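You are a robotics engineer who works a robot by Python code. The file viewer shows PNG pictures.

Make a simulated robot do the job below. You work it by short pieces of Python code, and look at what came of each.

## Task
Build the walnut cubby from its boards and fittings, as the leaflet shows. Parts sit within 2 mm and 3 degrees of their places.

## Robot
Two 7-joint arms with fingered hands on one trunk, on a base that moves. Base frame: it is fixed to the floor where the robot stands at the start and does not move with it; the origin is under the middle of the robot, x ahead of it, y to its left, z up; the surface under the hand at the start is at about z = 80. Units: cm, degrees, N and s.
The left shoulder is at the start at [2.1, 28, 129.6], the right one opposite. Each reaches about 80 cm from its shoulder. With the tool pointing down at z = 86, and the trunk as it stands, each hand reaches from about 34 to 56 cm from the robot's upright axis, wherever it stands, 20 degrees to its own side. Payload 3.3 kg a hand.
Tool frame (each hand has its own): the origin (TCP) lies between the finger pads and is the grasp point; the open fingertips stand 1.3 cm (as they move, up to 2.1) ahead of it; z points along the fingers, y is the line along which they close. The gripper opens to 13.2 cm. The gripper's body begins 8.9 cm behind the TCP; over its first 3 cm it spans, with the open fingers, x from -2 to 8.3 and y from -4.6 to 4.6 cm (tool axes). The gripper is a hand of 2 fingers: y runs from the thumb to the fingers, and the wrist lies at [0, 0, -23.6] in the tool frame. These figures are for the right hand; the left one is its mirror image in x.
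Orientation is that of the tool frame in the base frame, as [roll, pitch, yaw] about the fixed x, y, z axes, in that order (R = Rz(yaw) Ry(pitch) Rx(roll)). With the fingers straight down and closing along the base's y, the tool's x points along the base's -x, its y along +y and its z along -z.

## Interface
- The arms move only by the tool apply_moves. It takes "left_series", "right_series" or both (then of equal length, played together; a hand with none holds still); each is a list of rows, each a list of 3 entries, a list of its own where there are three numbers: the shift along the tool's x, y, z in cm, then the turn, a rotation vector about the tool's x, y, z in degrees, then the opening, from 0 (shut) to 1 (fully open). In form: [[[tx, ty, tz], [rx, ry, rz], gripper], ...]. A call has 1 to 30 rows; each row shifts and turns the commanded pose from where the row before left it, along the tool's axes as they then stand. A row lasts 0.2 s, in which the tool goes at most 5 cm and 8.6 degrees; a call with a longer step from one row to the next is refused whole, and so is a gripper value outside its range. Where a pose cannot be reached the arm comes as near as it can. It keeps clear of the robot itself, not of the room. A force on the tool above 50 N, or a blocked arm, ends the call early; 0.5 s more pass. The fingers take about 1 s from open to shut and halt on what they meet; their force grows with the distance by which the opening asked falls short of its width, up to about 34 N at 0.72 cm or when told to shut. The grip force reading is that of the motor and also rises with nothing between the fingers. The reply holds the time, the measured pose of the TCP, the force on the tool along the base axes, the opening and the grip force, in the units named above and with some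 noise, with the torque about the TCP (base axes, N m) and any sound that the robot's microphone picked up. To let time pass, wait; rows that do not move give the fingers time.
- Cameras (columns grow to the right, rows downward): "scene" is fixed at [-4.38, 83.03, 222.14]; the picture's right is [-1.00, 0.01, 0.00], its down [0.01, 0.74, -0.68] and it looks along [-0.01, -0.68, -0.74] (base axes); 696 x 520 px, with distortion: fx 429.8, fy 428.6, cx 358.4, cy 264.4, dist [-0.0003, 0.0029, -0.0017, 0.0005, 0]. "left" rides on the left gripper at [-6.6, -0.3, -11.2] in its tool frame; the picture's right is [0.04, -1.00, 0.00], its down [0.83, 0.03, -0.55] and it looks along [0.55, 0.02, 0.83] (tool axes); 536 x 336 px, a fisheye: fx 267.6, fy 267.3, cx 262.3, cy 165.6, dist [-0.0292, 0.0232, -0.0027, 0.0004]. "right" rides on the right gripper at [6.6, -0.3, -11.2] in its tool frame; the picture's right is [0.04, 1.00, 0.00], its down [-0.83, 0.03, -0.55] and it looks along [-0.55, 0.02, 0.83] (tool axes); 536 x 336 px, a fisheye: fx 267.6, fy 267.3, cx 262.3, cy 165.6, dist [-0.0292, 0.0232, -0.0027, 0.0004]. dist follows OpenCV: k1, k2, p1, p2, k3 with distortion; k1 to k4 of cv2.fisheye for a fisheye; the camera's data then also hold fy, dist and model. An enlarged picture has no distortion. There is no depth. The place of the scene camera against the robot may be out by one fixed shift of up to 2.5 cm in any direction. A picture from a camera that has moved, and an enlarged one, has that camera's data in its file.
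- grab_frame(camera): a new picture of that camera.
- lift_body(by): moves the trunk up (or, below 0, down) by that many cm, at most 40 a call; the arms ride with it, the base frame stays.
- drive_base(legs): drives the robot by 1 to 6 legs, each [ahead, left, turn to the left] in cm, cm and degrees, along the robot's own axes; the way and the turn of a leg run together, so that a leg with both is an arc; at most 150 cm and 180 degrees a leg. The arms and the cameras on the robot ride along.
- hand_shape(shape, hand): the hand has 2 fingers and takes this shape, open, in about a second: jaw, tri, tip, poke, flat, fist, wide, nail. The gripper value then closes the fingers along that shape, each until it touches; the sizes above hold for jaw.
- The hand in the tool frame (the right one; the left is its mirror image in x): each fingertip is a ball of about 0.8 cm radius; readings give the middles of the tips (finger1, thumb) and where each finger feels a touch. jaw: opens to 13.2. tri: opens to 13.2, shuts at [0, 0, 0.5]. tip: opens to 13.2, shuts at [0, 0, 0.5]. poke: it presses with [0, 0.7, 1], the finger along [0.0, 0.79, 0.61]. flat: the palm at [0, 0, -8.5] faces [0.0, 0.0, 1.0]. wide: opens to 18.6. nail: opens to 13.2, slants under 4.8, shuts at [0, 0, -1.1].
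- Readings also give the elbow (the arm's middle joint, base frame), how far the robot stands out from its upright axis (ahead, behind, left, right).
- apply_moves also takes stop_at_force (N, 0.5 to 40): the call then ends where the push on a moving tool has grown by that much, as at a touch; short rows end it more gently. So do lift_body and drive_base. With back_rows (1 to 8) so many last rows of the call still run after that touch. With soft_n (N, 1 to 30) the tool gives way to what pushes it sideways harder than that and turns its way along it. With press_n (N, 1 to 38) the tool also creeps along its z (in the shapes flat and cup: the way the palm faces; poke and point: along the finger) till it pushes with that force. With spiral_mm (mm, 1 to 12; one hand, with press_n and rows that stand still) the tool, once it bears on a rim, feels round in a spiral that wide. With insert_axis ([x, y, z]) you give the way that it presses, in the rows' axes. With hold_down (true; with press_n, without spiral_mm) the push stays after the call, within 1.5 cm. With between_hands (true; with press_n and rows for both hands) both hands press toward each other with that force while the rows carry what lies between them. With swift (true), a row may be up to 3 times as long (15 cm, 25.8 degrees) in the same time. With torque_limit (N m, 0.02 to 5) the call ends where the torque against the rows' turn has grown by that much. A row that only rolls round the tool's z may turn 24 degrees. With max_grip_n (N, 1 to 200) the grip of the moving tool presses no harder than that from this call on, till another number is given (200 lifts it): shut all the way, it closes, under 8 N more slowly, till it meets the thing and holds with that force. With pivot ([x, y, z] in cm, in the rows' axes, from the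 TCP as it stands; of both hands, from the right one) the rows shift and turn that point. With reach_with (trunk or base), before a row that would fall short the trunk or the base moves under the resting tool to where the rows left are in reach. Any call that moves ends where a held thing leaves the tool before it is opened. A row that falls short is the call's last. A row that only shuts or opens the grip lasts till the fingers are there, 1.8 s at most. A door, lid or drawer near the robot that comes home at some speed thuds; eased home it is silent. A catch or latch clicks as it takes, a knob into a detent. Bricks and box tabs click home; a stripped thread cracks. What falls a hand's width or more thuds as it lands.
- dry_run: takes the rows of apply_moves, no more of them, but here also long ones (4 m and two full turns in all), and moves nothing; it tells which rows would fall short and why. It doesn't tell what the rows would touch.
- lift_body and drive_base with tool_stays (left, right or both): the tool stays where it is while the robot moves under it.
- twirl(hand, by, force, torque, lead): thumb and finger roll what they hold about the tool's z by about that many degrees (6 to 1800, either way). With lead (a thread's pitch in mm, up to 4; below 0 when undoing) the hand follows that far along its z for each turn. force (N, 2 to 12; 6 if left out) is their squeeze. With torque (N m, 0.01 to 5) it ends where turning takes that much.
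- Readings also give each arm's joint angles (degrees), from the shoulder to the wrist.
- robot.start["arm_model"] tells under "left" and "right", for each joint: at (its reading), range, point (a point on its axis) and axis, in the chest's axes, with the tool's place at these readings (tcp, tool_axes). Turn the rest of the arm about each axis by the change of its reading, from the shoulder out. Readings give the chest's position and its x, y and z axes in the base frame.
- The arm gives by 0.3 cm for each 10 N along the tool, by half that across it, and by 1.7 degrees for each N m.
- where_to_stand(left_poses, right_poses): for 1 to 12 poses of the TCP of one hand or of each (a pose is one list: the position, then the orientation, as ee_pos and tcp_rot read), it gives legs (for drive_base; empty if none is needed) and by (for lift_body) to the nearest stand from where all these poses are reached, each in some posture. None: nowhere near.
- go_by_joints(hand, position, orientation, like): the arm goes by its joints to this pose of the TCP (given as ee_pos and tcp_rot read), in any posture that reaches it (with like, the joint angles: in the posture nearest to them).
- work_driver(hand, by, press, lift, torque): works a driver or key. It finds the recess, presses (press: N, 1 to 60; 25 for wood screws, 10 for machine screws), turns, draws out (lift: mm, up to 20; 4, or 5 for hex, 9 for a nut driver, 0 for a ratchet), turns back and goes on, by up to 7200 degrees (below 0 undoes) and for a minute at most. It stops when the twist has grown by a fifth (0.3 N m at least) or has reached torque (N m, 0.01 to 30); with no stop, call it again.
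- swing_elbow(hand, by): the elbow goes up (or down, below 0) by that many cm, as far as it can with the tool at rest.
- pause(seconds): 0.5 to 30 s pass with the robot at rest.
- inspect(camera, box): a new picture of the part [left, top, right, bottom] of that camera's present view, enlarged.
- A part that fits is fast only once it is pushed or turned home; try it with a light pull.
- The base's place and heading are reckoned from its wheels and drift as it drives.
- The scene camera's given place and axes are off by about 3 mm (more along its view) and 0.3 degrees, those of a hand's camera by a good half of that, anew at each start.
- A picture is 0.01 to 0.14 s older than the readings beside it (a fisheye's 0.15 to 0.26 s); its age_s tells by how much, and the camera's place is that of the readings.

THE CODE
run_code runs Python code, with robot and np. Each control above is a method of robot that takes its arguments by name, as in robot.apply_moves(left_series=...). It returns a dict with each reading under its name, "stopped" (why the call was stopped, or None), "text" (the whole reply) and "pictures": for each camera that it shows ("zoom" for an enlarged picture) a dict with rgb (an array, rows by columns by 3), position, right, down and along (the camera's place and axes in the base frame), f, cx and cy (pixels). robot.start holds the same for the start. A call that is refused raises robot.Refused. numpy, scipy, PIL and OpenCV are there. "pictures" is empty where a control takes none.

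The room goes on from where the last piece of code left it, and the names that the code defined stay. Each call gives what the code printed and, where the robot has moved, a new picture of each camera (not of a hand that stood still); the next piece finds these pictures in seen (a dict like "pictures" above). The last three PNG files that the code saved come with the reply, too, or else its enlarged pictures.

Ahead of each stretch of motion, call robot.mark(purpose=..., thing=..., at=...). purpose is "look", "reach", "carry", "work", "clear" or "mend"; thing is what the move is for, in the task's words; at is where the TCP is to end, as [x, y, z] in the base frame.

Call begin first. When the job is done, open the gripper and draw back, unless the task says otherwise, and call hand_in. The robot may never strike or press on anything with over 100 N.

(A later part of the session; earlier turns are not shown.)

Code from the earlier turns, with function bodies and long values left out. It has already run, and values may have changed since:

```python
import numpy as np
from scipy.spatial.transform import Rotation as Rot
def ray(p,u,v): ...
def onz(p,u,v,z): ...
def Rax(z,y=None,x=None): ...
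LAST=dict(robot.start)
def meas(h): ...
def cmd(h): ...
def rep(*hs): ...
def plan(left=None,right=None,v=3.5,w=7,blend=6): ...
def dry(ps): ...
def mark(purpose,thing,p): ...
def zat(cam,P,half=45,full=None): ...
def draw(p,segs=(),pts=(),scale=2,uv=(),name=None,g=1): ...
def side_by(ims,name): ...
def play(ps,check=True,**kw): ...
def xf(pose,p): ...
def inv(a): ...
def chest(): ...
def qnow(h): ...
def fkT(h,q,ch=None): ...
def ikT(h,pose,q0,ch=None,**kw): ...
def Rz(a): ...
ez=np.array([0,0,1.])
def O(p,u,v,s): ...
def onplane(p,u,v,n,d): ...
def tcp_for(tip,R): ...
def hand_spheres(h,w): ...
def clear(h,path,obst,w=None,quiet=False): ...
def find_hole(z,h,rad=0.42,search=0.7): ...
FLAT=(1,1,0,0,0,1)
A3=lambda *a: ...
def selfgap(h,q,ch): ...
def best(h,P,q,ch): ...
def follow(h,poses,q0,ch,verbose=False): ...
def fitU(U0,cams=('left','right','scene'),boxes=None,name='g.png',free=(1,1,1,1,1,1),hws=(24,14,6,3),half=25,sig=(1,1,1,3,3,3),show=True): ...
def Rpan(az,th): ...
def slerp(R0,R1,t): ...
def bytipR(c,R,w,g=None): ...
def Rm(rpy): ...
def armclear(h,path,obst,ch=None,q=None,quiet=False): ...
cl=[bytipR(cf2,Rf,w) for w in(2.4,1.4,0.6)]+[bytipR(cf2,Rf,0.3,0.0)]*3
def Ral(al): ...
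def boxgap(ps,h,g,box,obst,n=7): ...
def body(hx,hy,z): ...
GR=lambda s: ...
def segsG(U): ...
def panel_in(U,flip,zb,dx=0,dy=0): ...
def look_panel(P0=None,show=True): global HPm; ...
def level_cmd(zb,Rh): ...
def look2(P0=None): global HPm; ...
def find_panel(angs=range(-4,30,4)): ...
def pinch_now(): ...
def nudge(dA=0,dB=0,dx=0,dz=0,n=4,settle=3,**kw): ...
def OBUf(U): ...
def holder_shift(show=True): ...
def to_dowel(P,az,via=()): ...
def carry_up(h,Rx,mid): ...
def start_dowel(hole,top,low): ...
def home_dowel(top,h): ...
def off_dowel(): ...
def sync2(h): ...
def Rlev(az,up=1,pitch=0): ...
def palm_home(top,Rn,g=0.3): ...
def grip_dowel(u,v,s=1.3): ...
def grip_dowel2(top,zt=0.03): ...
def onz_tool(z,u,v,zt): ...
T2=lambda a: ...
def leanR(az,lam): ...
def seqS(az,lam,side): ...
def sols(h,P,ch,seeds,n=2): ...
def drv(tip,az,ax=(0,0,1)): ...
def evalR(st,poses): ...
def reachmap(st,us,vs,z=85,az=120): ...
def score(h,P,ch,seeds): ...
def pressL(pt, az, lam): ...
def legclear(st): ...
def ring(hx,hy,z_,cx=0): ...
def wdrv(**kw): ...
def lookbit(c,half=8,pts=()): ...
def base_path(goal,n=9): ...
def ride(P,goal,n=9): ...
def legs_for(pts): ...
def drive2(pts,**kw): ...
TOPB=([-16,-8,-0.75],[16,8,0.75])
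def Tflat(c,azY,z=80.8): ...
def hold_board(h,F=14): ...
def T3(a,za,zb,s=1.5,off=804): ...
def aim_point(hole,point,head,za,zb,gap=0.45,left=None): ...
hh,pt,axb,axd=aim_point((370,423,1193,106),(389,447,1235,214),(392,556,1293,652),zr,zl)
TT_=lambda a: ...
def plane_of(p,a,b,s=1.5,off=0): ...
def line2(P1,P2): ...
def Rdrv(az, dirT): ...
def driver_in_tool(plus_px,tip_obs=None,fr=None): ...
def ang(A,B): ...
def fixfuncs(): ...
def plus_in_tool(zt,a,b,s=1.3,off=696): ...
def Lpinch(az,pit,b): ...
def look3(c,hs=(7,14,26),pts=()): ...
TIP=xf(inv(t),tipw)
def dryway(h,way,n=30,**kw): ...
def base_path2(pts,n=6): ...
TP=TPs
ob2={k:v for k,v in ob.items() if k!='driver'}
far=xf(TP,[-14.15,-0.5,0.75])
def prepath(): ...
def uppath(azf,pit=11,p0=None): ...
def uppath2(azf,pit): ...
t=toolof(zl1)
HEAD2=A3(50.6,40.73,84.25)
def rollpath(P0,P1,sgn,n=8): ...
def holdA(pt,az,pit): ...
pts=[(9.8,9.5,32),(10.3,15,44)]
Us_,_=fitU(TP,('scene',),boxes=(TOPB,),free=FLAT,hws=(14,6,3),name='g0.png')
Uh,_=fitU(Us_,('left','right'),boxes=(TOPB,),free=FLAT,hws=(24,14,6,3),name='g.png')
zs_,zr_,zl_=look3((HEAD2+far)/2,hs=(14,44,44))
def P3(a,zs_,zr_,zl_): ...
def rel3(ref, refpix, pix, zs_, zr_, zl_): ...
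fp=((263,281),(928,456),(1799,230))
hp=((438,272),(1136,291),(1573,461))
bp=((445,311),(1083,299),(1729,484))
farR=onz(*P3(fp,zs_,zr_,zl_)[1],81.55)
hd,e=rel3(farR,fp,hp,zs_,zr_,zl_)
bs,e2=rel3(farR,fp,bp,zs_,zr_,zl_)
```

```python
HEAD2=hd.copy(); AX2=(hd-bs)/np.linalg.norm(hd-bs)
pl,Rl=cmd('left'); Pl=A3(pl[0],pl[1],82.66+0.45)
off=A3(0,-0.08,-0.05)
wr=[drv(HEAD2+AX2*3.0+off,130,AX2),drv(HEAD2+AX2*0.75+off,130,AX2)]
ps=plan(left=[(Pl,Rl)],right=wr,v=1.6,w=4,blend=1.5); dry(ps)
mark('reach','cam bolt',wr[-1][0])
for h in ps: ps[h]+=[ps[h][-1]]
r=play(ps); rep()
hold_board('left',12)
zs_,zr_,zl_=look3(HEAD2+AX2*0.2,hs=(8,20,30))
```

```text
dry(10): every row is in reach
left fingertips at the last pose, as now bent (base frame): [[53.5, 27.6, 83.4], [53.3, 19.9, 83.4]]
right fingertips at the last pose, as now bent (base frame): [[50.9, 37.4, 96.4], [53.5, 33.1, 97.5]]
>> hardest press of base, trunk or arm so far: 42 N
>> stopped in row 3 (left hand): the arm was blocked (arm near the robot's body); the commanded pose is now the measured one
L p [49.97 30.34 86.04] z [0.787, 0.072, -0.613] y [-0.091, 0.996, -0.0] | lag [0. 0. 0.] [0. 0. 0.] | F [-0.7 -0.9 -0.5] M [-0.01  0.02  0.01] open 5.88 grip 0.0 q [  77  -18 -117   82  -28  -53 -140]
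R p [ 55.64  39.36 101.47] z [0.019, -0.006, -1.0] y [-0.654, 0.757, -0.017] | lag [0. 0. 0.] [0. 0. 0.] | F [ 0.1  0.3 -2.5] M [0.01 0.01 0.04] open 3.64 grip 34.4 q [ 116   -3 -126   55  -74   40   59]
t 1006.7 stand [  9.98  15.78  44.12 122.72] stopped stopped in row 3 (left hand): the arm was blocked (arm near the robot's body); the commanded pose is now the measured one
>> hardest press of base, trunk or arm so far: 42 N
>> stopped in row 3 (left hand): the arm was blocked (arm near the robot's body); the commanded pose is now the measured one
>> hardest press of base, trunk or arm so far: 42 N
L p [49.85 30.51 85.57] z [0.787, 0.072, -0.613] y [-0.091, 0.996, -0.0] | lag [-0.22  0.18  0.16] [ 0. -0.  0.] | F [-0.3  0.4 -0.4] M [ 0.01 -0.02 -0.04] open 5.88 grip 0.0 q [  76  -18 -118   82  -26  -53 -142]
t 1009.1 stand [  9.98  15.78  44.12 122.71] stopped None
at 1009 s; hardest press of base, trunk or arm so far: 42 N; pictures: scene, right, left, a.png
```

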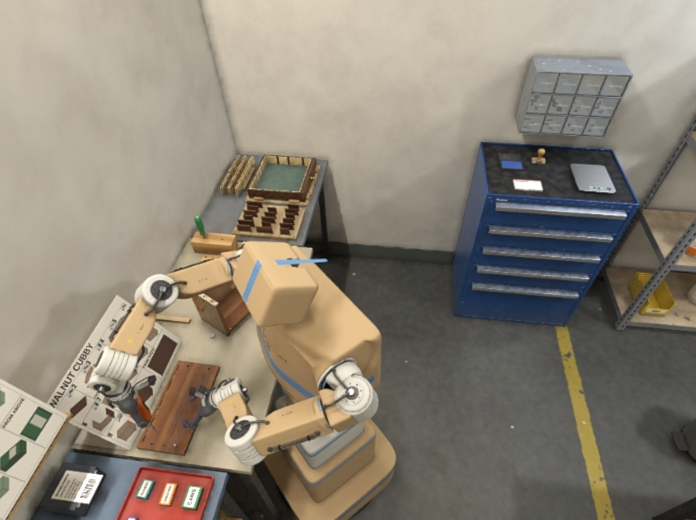

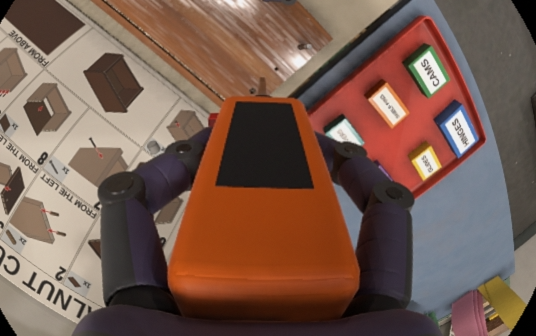

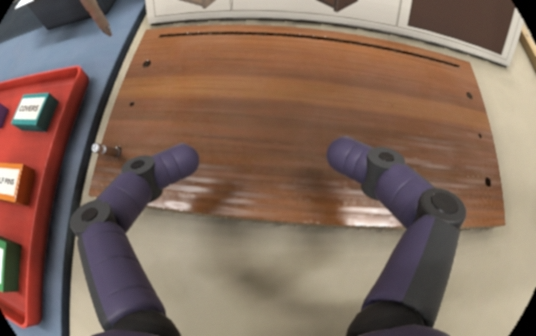

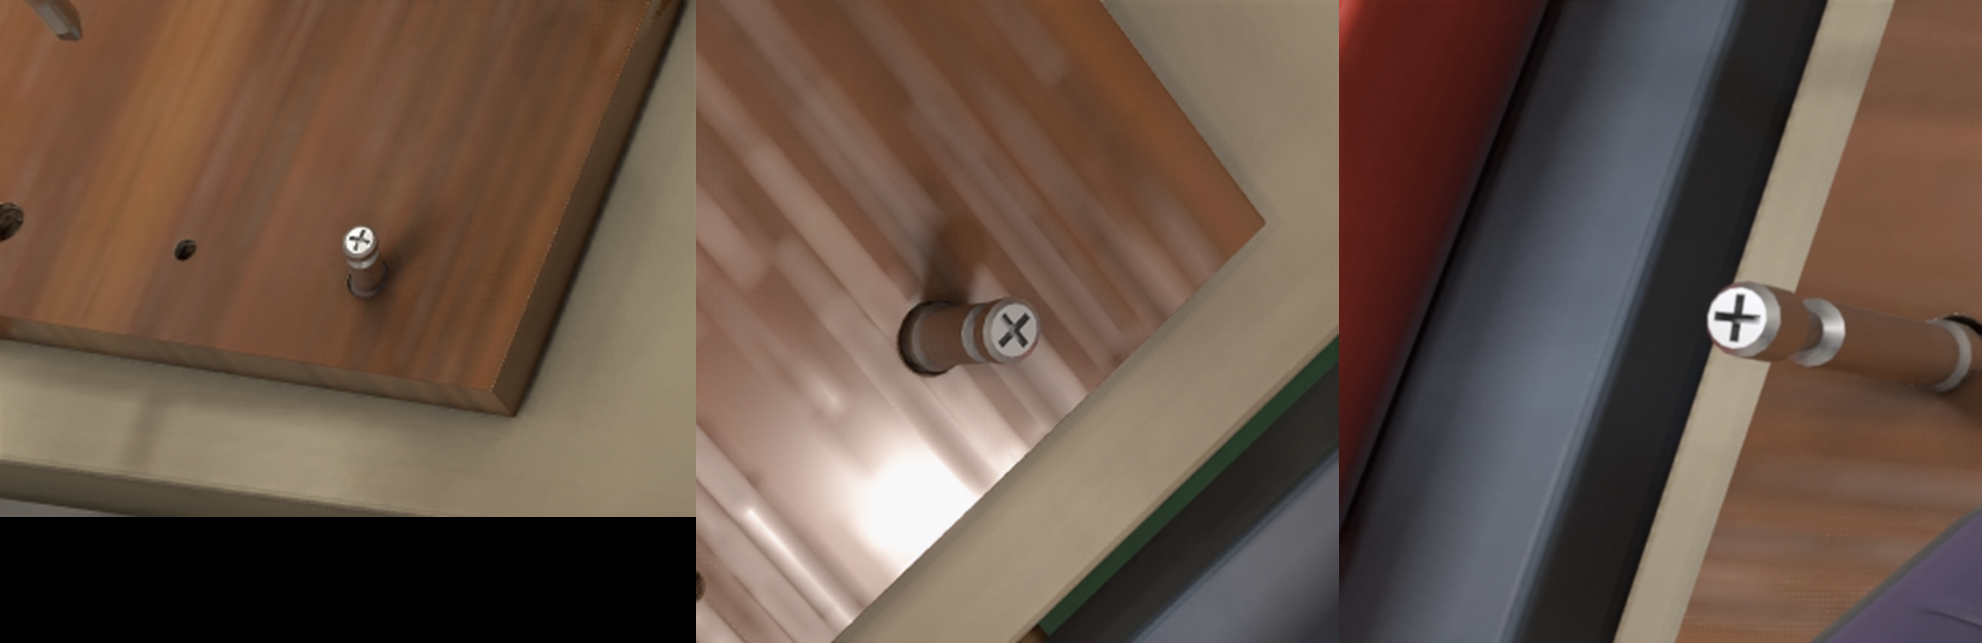

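```python
print(LAST['left_elbow'] if 'left_elbow' in LAST else [k for k in LAST]); print(selfgap('left',qnow('left'),chest()))
print(r['text'])
for pt,az,pit in [((50.5,30),5,38),((51.5,30.5),-8,40),((51.5,30.5),-12,45),((51.5,30.5),-15,50),((52.5,30.5),-10,45)]:
    P=holdA(pt,az,pit); q,e,m_=ikT('left',P,qnow('left'),chest(),iters=40); print(pt,az,pit,np.round(q).astype(int),round(e,2),round(m_),round(selfgap('left',q,chest()),1),fkT('left',q,chest())[1][3].round(1))
    q,e,m_,g=best('left',P,qnow('left'),chest()); print('    best',np.round(q).astype(int),round(m_),round(g,1))
```

```text
[24.05, 44.25, 114.34]
5.320020742328687
clock: 1006.7
left_ee_pos: [53.8, 23.71, 86.04]
left_tcp_rot: [-180.0, 52.2, 178.7]
left_wrist_force: [-0.8, -0.8, -0.5]
left_ft_torque: [-0.01, 0.02, 0.01]
left_opening: 5.88
left_grip_force: 0.0
left_shape: nail
left_fingertips: [[0.06, 3.78, -0.28], [-0.05, -3.85, -0.28]]
left_joint angles: [76.6, -18.1, -117.4, 81.8, -27.5, -53.1, -140.0]
left_elbow: [24.17, 43.74, 114.7]
right_ee_pos: [60.46, 32.03, 101.47]
right_tcp_rot: [-179.0, 0.6, -145.7]
right_wrist_force: [0.1, 0.3, -2.5]
right_ft_torque: [0.01, 0.01, 0.04]
right_opening: 3.64
right_grip_force: 34.4
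right_shape: jaw
right_fingertips: [[0.09, 2.54, 0.53], [-0.05, -2.56, 0.42]]
right_touch: [[0.05, 2.24, 0.49], [-0.06, -1.92, 0.36]]
right_joint angles: [115.5, -2.9, -125.8, 55.3, -74.0, 39.5, 59.4]
right_elbow: [50.59, 12.41, 133.02]
left joints allow a turn about the tool's z of: [0.0, -140.0]
right joints allow a turn about the tool's z of: [120.0, -250.0]
trunk travel left (down, up): [-50.8, 25.3]
robot x, y, heading: [12.42, 13.79, 37.6]
stands out: [54.1, 30.4, 34.4, 34.3]
chest position: [13.12, 14.03, 122.72]
chest axes: [[0.7913, 0.611, -0.0225], [-0.6112, 0.7915, 0.0011], [0.0185, 0.0128, 0.9997]]
hardest press of base, trunk or arm so far: 42 N
stops so far: 4, the hardest at 51 N
stopped in row 3 (left hand): the arm was blocked (arm near the robot's body); the commanded pose is now the measured one
(50.5, 30) 5 38 [  71  -20 -122   74  -19  -50 -147] 0.0 3 6.0 [ 18.   45.9 112.2]
    best [  65  -16 -115   74  -14  -53 -161] 7 6.0
(51.5, 30.5) -8 40 [  76  -16 -126   73  -12  -33 -155] 0.0 7 9.3 [ 17.9  48.1 114.1]
    best [  73  -14 -121   73  -13  -34 -162] 9 9.3
(51.5, 30.5) -12 45 [  78  -17 -123   70  -18  -25 -156] 0.0 6 9.4 [ 18.3  48.  115.2]
    best [  75  -15 -118   70  -20  -26 -162] 8 9.4
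(51.5, 30.5) -15 50 [  80  -19 -121   66  -25  -17 -156] 0.0 4 9.2 [ 18.9  47.1 116.2]
    best [  77  -17 -116   65  -27  -19 -162] 6 9.2
(52.5, 30.5) -10 45 [  77  -19 -122   67  -20  -25 -155] 0.0 4 8.9 [ 18.6  47.  114.8]
    best [  74  -17 -117   66  -22  -27 -161] 6 8.9
at 1009 s; hardest press of base, trunk or arm so far: 42 N; pictures: none, as the robot has not moved
```

```python
PH=holdA((51.8,30.8),-10,42)
ps=plan(left=[(PH[0]+ez*2.2,PH[1]),(PH[0]+ez*0.55,PH[1])],right=wr,v=1.6,w=4,blend=1.5); dry(ps)
mark('reach','cam bolt',wr[-1][0])
for h in ps: ps[h]+=[ps[h][-1]]
r=play(ps); rep()
if not r['stopped']: hold_board('left',12)
zs_,zr_,zl_=look3(HEAD2+AX2*0.2,hs=(8,20,30))
```

```text
dry(10): every row is in reach
left fingertips at the last pose, as now bent (base frame): [[56.0, 27.9, 83.6], [53.9, 20.5, 83.5]]
right fingertips at the last pose, as now bent (base frame): [[50.8, 37.4, 96.5], [53.4, 33.2, 97.6]]
>> hardest press of base, trunk or arm so far: 42 N
L p [51.3  30.99 83.32] z [0.734, -0.131, -0.667] y [0.175, 0.985, -0.001] | lag [-0.13  0.12  0.09] [-0.1 -0.2 -0. ] | F [0.3 0.  0.1] M [ 0.    0.   -0.02] open 5.88 grip 0.1 q [  79  -16 -125   75  -14  -30 -154]
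R p [46.95 41.56 97.46] z [0.264, -0.022, -0.964] y [-0.607, 0.773, -0.184] | lag [ 0.11 -0.01  0.07] [0.2 0.1 0.3] | F [ 0.5 -0.3 -2.5] M [ 0.01 -0.01 -0.01] open 3.64 grip 33.9 q [ 113  -15 -118   69  -76   20   86]
t 1012.4 stand [  9.98  15.78  44.12 122.73] stopped None
>> hardest press of base, trunk or arm so far: 42 N
>> stopped in row 7 (left hand): the force on the tool changed by as much as was asked; the commanded pose now lies on the row's line, as far along as the tool got
>> hardest press of base, trunk or arm so far: 42 N
L p [51.35 30.99 82.3 ] z [0.73, -0.128, -0.672] y [0.171, 0.985, -0.002] | lag [ 0.02 -0.04  0.28] [-0.1  0.2  0.2] | F [1.2 0.5 8.5] M [-0.14  0.02 -0.01] open 5.85 grip 0.1 q [  78  -17 -126   72  -13  -29 -154]
t 1015.0 stand [  9.98  15.78  44.12 122.85] stopped None
at 1015 s; hardest press of base, trunk or arm so far: 42 N; pictures: scene, right, left, a.png
```

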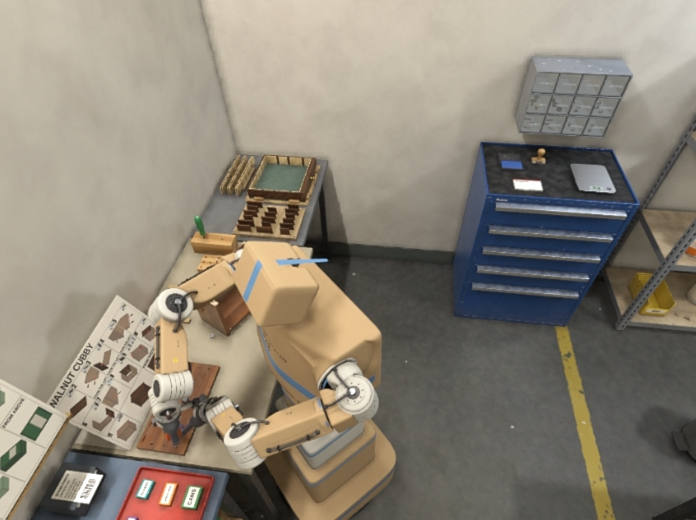

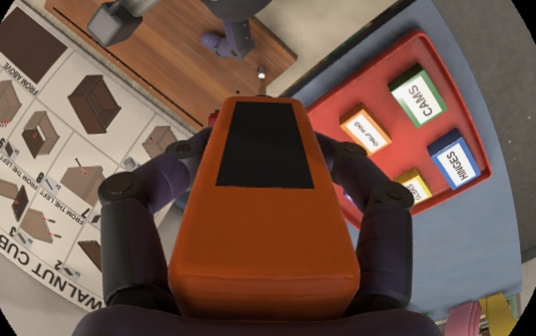

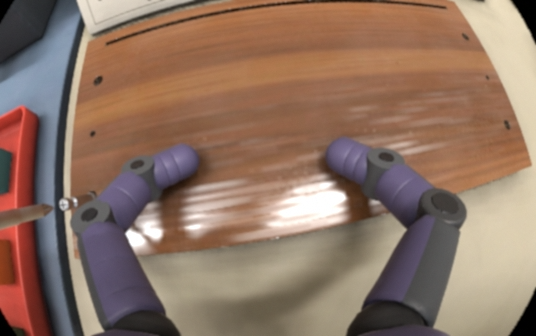

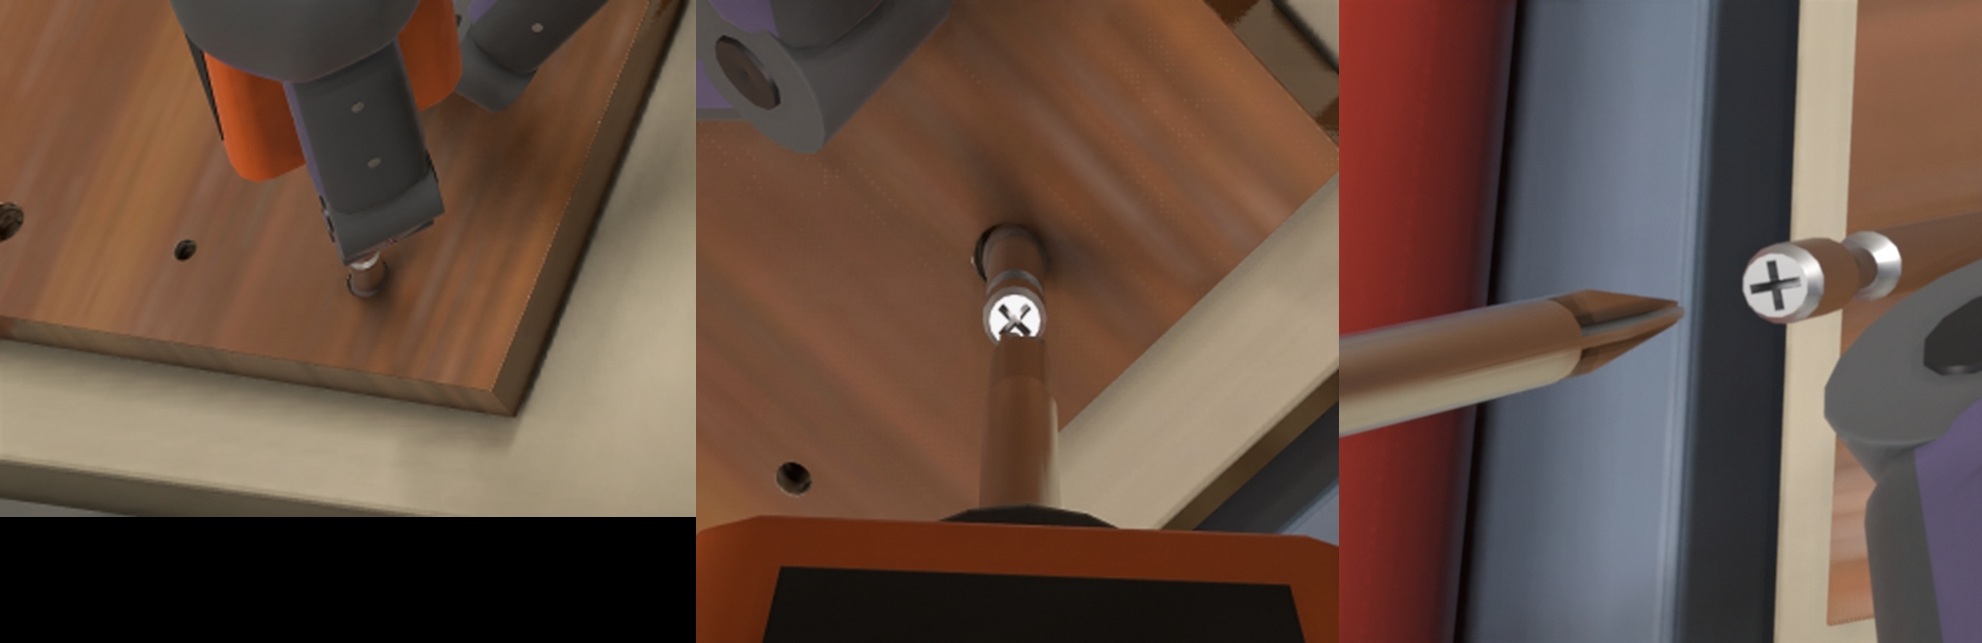

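```python
tp,e=rel3(HEAD2,(None,(1015,318),(1775,286)),(None,(1020,341),(1682,310)),zs_,zr_,zl_)
d=tp-HEAD2; print(tp,e,'along',d@AX2,'lateral',d-AX2*(d@AX2),xf(meas('right'),TIP))
```

```text
[50.28 41.38 84.78] [0.01, 0.01] along 0.7183348828722526 lateral [-0.01  0.06 -0.  ] [50.34 41.29 84.82]
at 1015 s; hardest press of base, trunk or arm so far: 42 N; pictures: none, as the robot has not moved
```

```python
mark('reach','cam bolt',cmd('right')[0]+AX2*1.0)
r=wdrv(by=360,press=6,lift=20); rep('left')
zs_,zr_,zl_=look3(HEAD2+AX2*0.2,hs=(10,26,44))
```

```text
>> hardest press of base, trunk or arm so far: 42 N
>> turned: 0.0
>> stopped: nothing hangs on the bit
R p [46.91 40.95 98.08] z [0.23, 0.016, -0.973] y [-0.94, -0.255, -0.226] | lag [0. 0. 0.] [0. 0. 0.] | F [-0.1  1.2 -2.8] M [ 0.02 -0.01 -0.02] open 3.68 grip 33.7 q [ 118  -11 -121   78  -68   23   26]
t 1091.5 stand [  9.98  15.78  44.12 122.79] stopped nothing hangs on the bit
L p [51.32 31.02 82.3 ] z [0.733, -0.129, -0.668] y [0.17, 0.985, -0.003] | lag [-0.01 -0.01  0.28] [-0.2 -0.1  0.2] | F [0.1 0.7 8.8] M [-0.07  0.01 -0.03] open 5.92 grip 0.1 q [  78  -16 -126   72  -13  -30 -154]
t 1091.5 stand [  9.98  15.78  44.12 122.79] stopped nothing hangs on the bit
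at 1092 s; hardest press of base, trunk or arm so far: 42 N; pictures: scene, right, a.png
```

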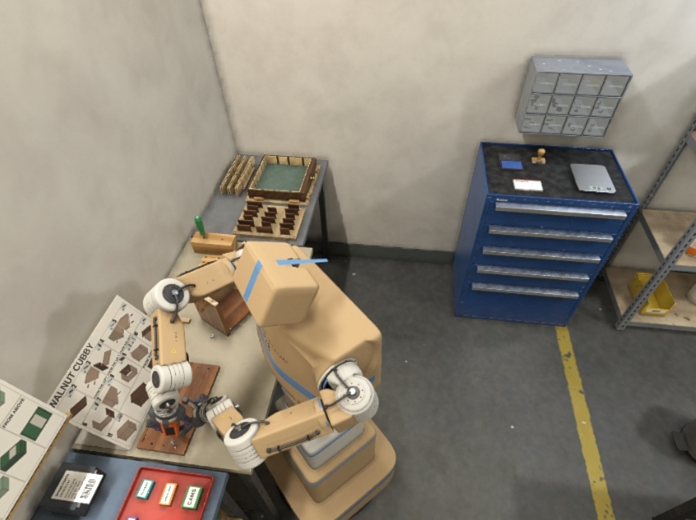

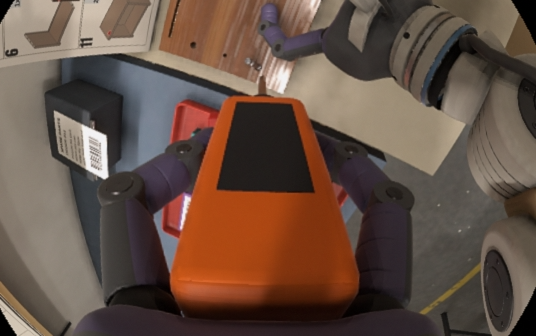

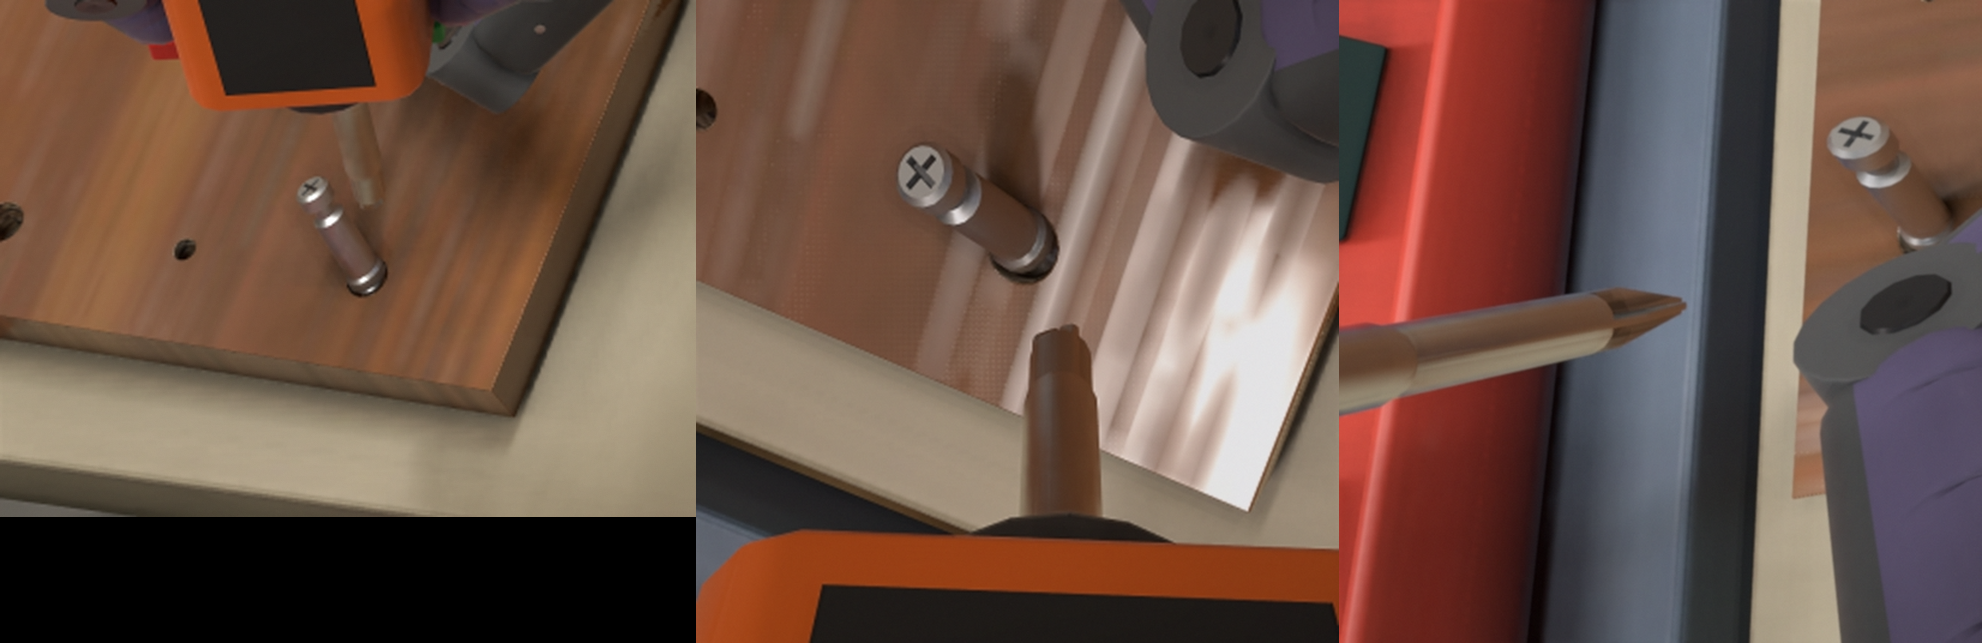

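```python
print(r['text'][-600:])
fp=((185,250),None,None)
# reference: the dowel hole centre
holeR=A3(51.2,41.23,81.55)
bp=((366,277),(1024,252),None); hp=((313,187),(923,172),None)
print([onz(*o,81.55).round(2) for o in P3(bp,zs_,zr_,zl_)])
hd,e=rel3(holeR,bp,hp,zs_,zr_,zl_); print('head',hd,e,(hd-holeR)/np.linalg.norm(hd-holeR),np.linalg.norm(hd-holeR))
tipm=xf(meas('right'),TIP); print(tipm)
za=zat('left',[tipm],16); zb=zat('right',[tipm],10); zc=zat('left',[hd],16); zd=zat('right',[hd],10)
side_by([draw(za,scale=1.5),draw(zb,scale=1.5)],'a.png'); side_by([draw(zc,scale=1.5),draw(zd,scale=1.5)],'b.png')
```

```text
ingertips: [[0.09, 2.54, 0.53], [-0.05, -2.56, 0.42]]
right_touch: [[-0.05, 2.24, 0.51], [0.02, -2.01, 0.41]]
right_joint angles: [118.0, -11.1, -121.4, 78.1, -68.0, 22.6, 25.9]
right_elbow: [46.87, 14.71, 134.22]
trunk travel left (down, up): [-50.9, 25.2]
robot x, y, heading: [12.42, 13.79, 37.6]
stands out: [49.7, 30.4, 34.5, 34.1]
chest position: [13.04, 14.02, 122.79]
chest axes: [[0.7913, 0.6111, -0.0215], [-0.6112, 0.7915, -0.0001], [0.017, 0.0132, 0.9998]]
hardest press of base, trunk or arm so far: 42 N
stops so far: 5, the hardest at 51 N
turned: 0.0
stopped: nothing hangs on the bit
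[array([51.4 , 40.67, 81.55]), array([51.19, 41.18, 81.55])]
head [52.03 40.3  83.75] [0.03, 0.03] [ 0.33 -0.37  0.87] 2.5252978387553147
[49.89 41.12 85.35]
at 1092 s; hardest press of base, trunk or arm so far: 42 N; pictures: a.png, b.png
```

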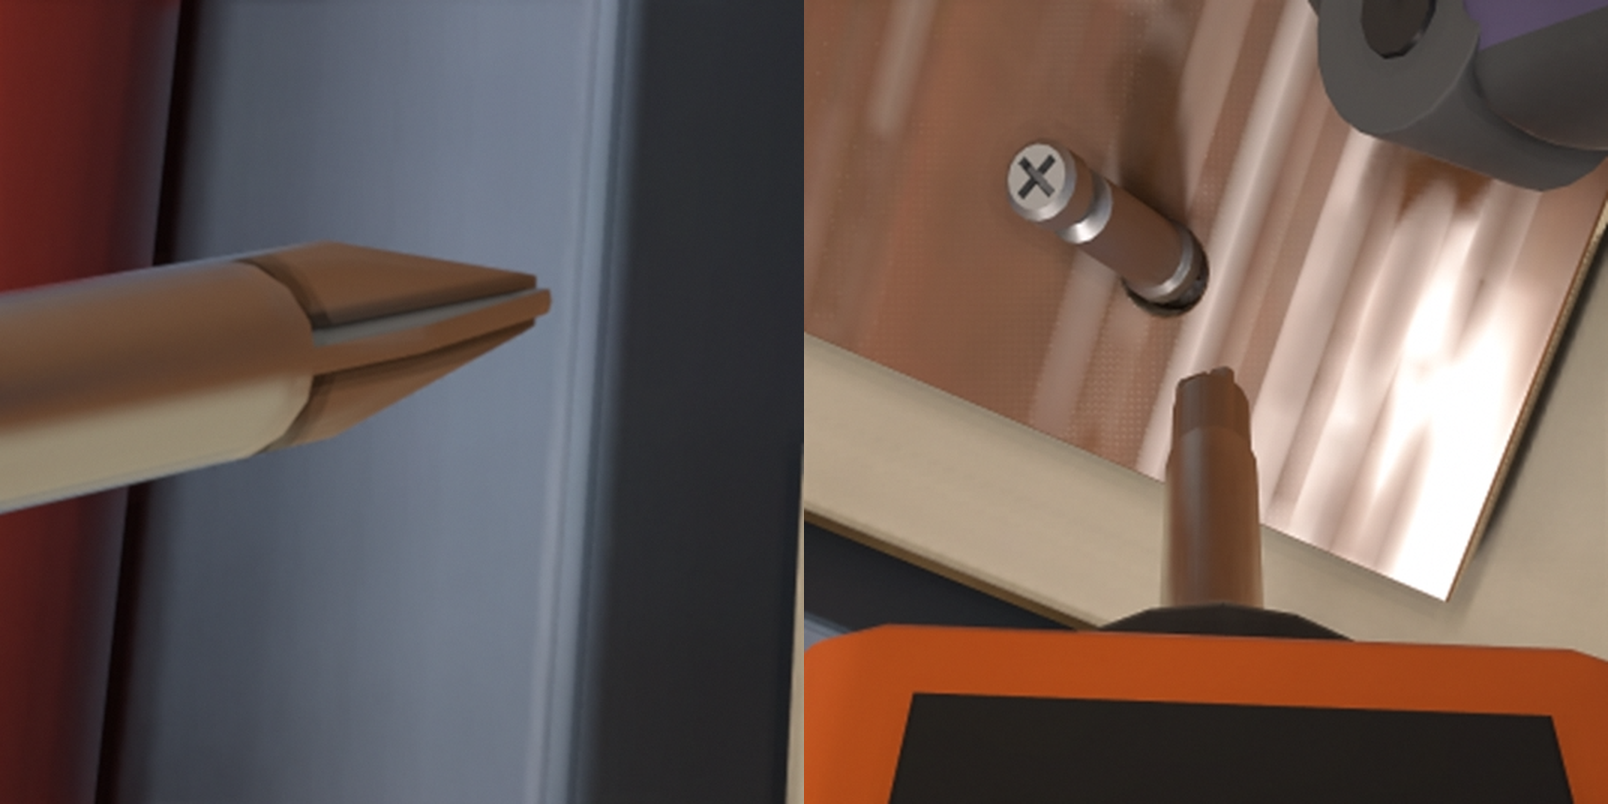

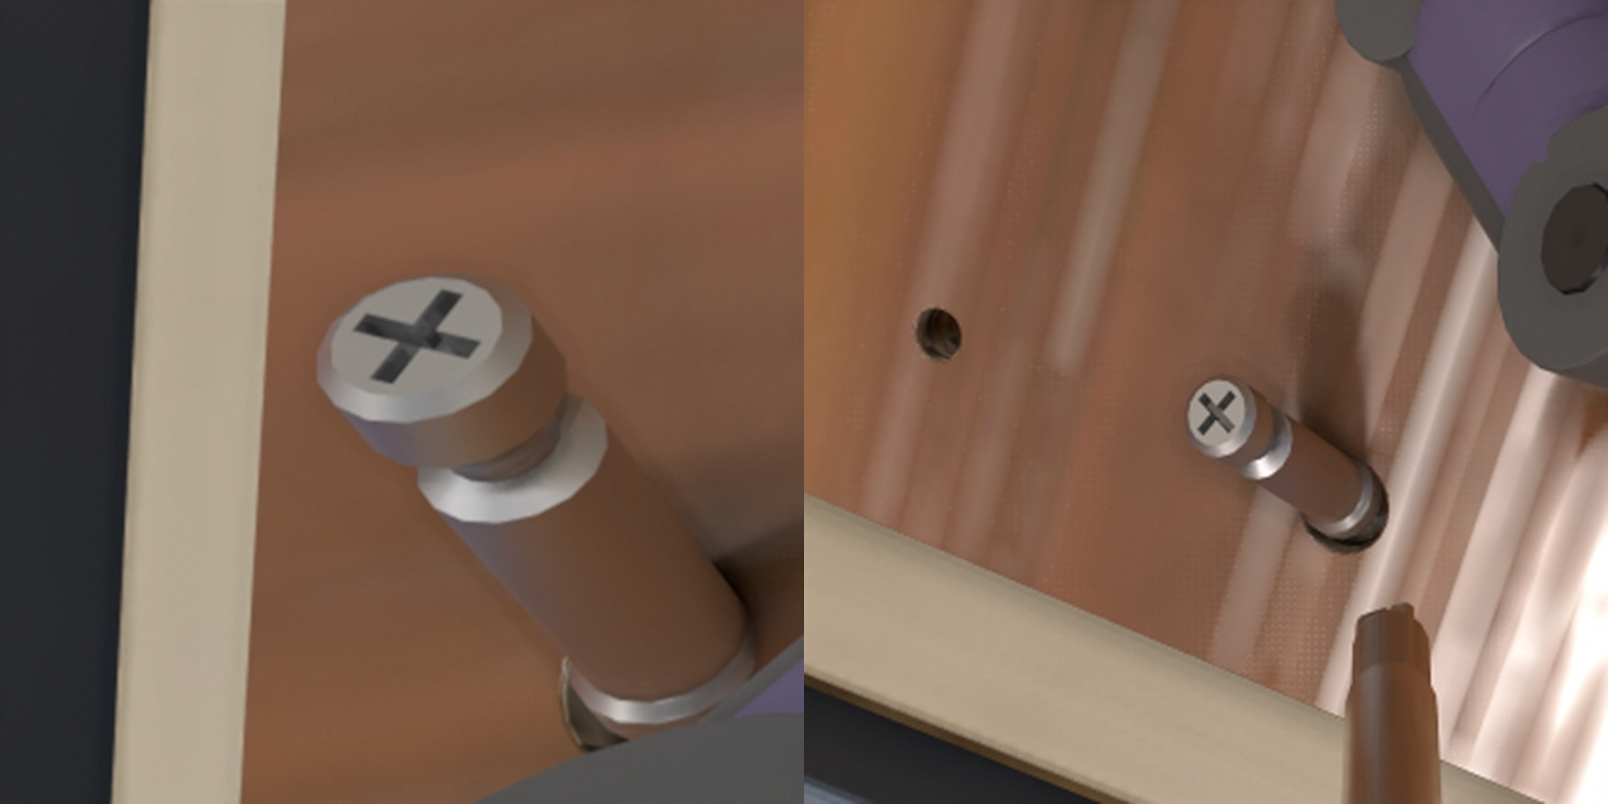

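```python
zp=zat('left',[farR],14); c_,sz=find_hole(zp,farR+A3(0.3,-0.3,0),rad=0.2,search=0.8); print(c_,sz)
zq=zat('right',[farR],10); c2_,sz=find_hole(zq,farR,rad=0.2,search=0.8); print(c2_,sz)
shL=c2_-c_; print('L shift',shL)
def tri_sh(obs):
    A=np.zeros((3,3)); b=np.zeros(3); rs=[]
    for (z,u,v),sh in obs:
        o,d=ray(z,u,v); o=o+sh; M=np.eye(3)-np.outer(d,d); A+=M; b+=M@o; rs.append((o,M))
    X=np.linalg.solve(A,b); return X,[round(float(np.linalg.norm(M@(X-o))),2) for o,M in rs]
Z3=np.zeros(3)
hd,e=tri_sh([(O(zc,420,337,1.5),shL),(O(zd,1217-804,413,1.5),Z3)]); print('head',hd,e)
nk,e=tri_sh([(O(zc,515,460,1.5),shL),(O(zd,1262-804,447,1.5),Z3)]); print('neck',nk,e)
cl,e=tri_sh([(O(zc,660,668,1.5),shL),(O(zd,1336-804,497,1.5),Z3)]); print('collar',cl,e)
axb=(hd-cl)/np.linalg.norm(hd-cl); print('axis',axb,np.degrees(np.arccos(axb[2])),np.linalg.norm(hd-cl), 'hole',onz(zd,(1346-804)/1.5,507/1.5,81.55))
def onplane(z,u,v,p0,n):
    o,d=ray(z,u,v); return o+d*((p0-o)@n)/(d@n)
for z,pp in((zc,[((360,324),(478,350)),((383,380),(452,293))]),(zd,[((1201-804,395),(1232-804,428)),((1200-804,431),(1232-804,395))])):
    for a,b in pp:
        d=onplane(z,b[0]/1.5,b[1]/1.5,hd,axb)-onplane(z,a[0]/1.5,a[1]/1.5,hd,axb); print(d.round(2),round(np.linalg.norm(d),2),'az',np.degrees(np.arctan2(d[1],d[0]))%180)
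t=meas('right'); tp,e=tri_sh([(O(za,542,297,1.5),shL),(O(zb,1208-804,376,1.5),Z3)]); print('tip',tp,e,xf(inv(t),tp))
dc=t[1].T@(za['position']-tp); print('camera dir in tool frame az',np.degrees(np.arctan2(dc[1],dc[0])),'elev from axis',np.degrees(np.arccos(-dc[2]/np.linalg.norm(dc))))
print(za['down']@t[1],za['right']@t[1])
```

```text
None None
[55.22 40.94 81.55] [0.3  0.27]
Traceback (most recent call last):
  File "code390", line 3, in <module>
    shL=c2_-c_; print('L shift',shL)
        ~~~^~~
TypeError: unsupported operand type(s) for -: 'float' and 'NoneType'
at 1092 s; hardest press of base, trunk or arm so far: 42 N; pictures: 2128_zoom.png, 2130_zoom.png
```

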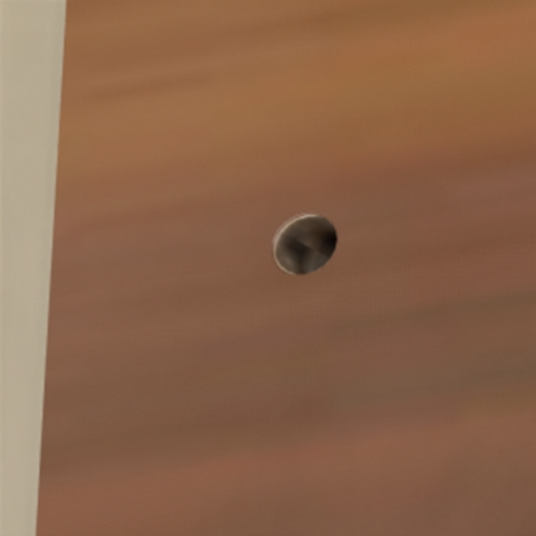

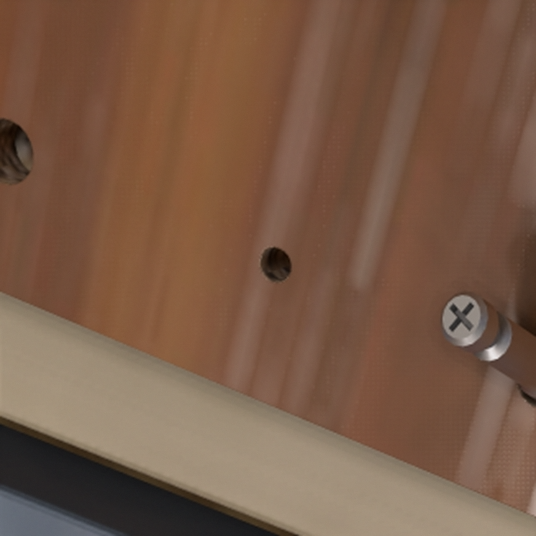

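```python
c_=onz(zp,305,244,81.55); c2_=onz(zq,276,264,81.55)
shL=c2_-c_; print('L shift',shL,c2_)
def tri_sh(obs):
    A=np.zeros((3,3)); b=np.zeros(3); rs=[]
    for (z,u,v),sh in obs:
        o,d=ray(z,u,v); o=o+sh; M=np.eye(3)-np.outer(d,d); A+=M; b+=M@o; rs.append((o,M))
    X=np.linalg.solve(A,b); return X,[round(float(np.linalg.norm(M@(X-o))),2) for o,M in rs]
Z3=np.zeros(3)
hd,e=tri_sh([(O(zc,420,337,1.5),shL),(O(zd,1217-804,413,1.5),Z3)]); print('head',hd,e)
nk,e=tri_sh([(O(zc,515,460,1.5),shL),(O(zd,1262-804,447,1.5),Z3)]); print('neck',nk,e)
cl,e=tri_sh([(O(zc,660,668,1.5),shL),(O(zd,1336-804,497,1.5),Z3)]); print('collar',cl,e)
axb=(hd-cl)/np.linalg.norm(hd-cl); print('axis',axb,np.degrees(np.arccos(axb[2])),np.linalg.norm(hd-cl), 'hole',onz(zd,(1346-804)/1.5,507/1.5,81.55))
def onplane(z,u,v,p0,n):
    o,d=ray(z,u,v); return o+d*((p0-o)@n)/(d@n)
for z,pp in((zc,[((360,324),(478,350)),((383,380),(452,293))]),(zd,[((1201-804,395),(1232-804,428)),((1200-804,431),(1232-804,395))])):
    for a,b in pp:
        d=onplane(z,b[0]/1.5,b[1]/1.5,hd,axb)-onplane(z,a[0]/1.5,a[1]/1.5,hd,axb); print(d.round(2),round(np.linalg.norm(d),2),'az',np.degrees(np.arctan2(d[1],d[0]))%180)
t=meas('right'); tp,e=tri_sh([(O(za,542,297,1.5),shL),(O(zb,1208-804,376,1.5),Z3)]); print('tip',tp,e,xf(inv(t),tp))
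dc=t[1].T@(za['position']-tp); print('camera dir in tool frame az',np.degrees(np.arctan2(dc[1],dc[0])),'elev from axis',np.degrees(np.arccos(-dc[2]/np.linalg.norm(dc))))
print(za['down']@t[1],za['right']@t[1])
```

```text
L shift [-0.25  0.02  0.  ] [55.21 40.99 81.55]
head [52.02 40.25 83.85] [0.02, 0.02]
neck [51.76 40.57 83.01] [0.01, 0.01]
collar [51.25 41.08 81.56] [0.06, 0.06]
axis [ 0.3  -0.33  0.9 ] 26.260723669162008 2.5559365739404165 hole [51.2  41.13 81.55]
[-0.16 -0.38 -0.08] 0.42 az 66.85600749287768
[ 0.36 -0.12 -0.16] 0.41 az 161.31062844919592
[-0.36  0.12  0.16] 0.41 az 161.43501371810567
[-0.17 -0.34 -0.07] 0.39 az 63.892930715789305
tip [49.92 40.87 85.32] [0.05, 0.05] [ 0.28  0.08 13.1 ]
camera dir in tool frame az 14.067905187310274 elev from axis 44.31728737387596
[-0.44  0.9   0.03] [ 0.9   0.44 -0.04]
at 1092 s; hardest press of base, trunk or arm so far: 42 N; pictures: none, as the robot has not moved
```

```python
TIP=A3(0.2,0.06,13.1); BLADE=22.0
def drv_cross(tip,ax,d1,near_R,blade=None):
    z=-np.array(ax,float); z/=np.linalg.norm(z); c=[]
    for k in range(4):
        R_=Rax(z,x=d1)@Rz(90*k-(BLADE if blade is None else blade)); c.append((np.linalg.norm(Rot.from_matrix(R_@near_R.T).as_rotvec()),k,R_))
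    R_=min(c,key=lambda t:t[0])[2]; return (tcp_for(tip,R_),R_)
d1=A3(0.36,-0.12,-0.16); d2=A3(-0.165,-0.36,-0.075); d1=d1/np.linalg.norm(d1); d2=d2/np.linalg.norm(d2)
d2r=np.cross(axb,d2); d2r*=np.sign(d2r@d1); DC=(d1+d2r)/2; print(d1,d2r)
HEAD2=hd.copy(); AX2=axb.copy()
Pn=drv_cross(HEAD2+AX2*0.5,AX2,DC,cmd('right')[1]); Rn=Pn[1]; print(Pn)
t0=xf(cmd('right'),TIP); R0=cmd('right')[1]; way=[]
for s_ in (0.25,0.5,0.75,1.0):
    R_=slerp(R0,Rn,s_); tp=t0*(1-s_)+(HEAD2+AX2*1.8)*s_+ez*0.5*np.sin(np.pi*s_); way.append((tcp_for(tp,R_),R_))
way.append(Pn)
print(follow('right',way,qnow('right'),chest(),True)); ps=plan(right=way,v=2.2,w=5.5,blend=1.0); dry(ps)
# distance to the left hand
SL=hand_spheres('left',5.9); pl,Rl=meas('left'); XL=SL[:,:3]@Rl.T+pl; SR=hand_spheres('right',3.7)
print(min((np.linalg.norm((SR[:,:3]@x[1].T+x[0])[:,None]-XL[None],axis=2)-SR[:,3][:,None]-SL[:,3][None]).min() for x in ps['right'])); clear('right',ps['right'],ob2)
```

```text
[ 0.87 -0.29 -0.39] [ 0.86 -0.31 -0.4 ]
(array([56.17, 36.03, 96.1 ]), array([[-0.04, -0.95, -0.3 ],
       [-0.94, -0.06,  0.33],
       [-0.33,  0.3 , -0.9 ]]))
    [49.4 39.7 98.7] [ 117    2 -121   83  -62   23   24] e0.0 m21 gap12.2
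    [51.9 38.4 98.8] [ 117   12 -123   85  -55   26   23] e0.0 m24 gap15.6
    [54.3 37.  98.3] [ 113   23 -119   84  -53   28   17] e0.0 m27 gap19.4
    [56.6 35.6 97.3] [ 107   31 -116   80  -51   32   12] e0.0 m30 gap22.3
    [56.2 36.  96.1] [ 105   31 -115   80  -51   31   11] e0.0 m31 gap22.2
(array([ 0. , 21.7, 12.2]), array([ 105.01,   30.7 , -115.5 ,   79.75,  -50.83,   30.52,   11.46]))
dry(10): every row is in reach
right fingertips at the last pose, as now bent (base frame): [[58.0, 29.0, 96.4], [62.9, 28.7, 95.0]]
4.222646572160661
right {}
at 1092 s; hardest press of base, trunk or arm so far: 42 N; pictures: scene
```

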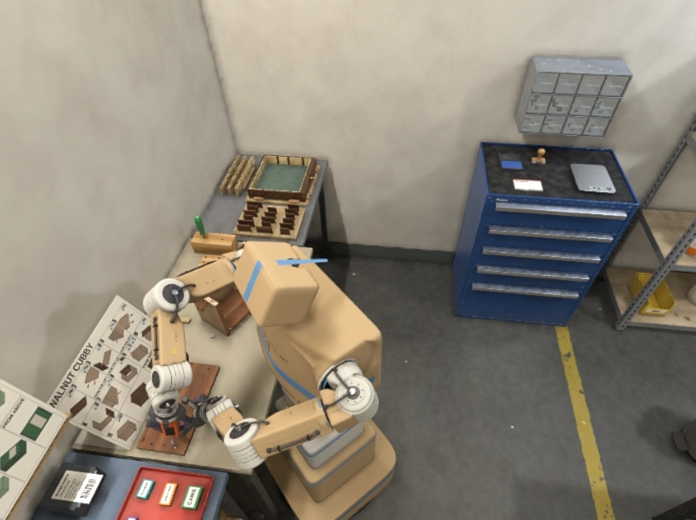

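```python
mark('mend','cam bolt',Pn[0])
ps['right']+=[ps['right'][-1]]
r=play(ps); rep('right')
def look2(c,hl=16,hr=10,name='a.png'):
    za=zat('left',[c],hl); zb=zat('right',[c],hr); side_by([draw(za,scale=1.5),draw(zb,scale=1.5)],name); return za,zb
za,zb=look2(HEAD2+AX2*0.1,22,10)
```

```text
>> hardest press of base, trunk or arm so far: 42 N
R p [56.15 35.86 96.11] z [-0.299, 0.331, -0.895] y [-0.953, -0.057, 0.298] | lag [-0.02 -0.17  0.01] [ 0.3  0.  -0.1] | F [-0.1 -0.4 -3.2] M [-0.02 -0.   -0.01] open 3.68 grip 33.9 q [ 106   32 -116   82  -50   30   13]
t 1094.7 stand [  9.98  15.78  44.12 122.68] stopped None
at 1095 s; hardest press of base, trunk or arm so far: 42 N; pictures: scene, right, a.png
```

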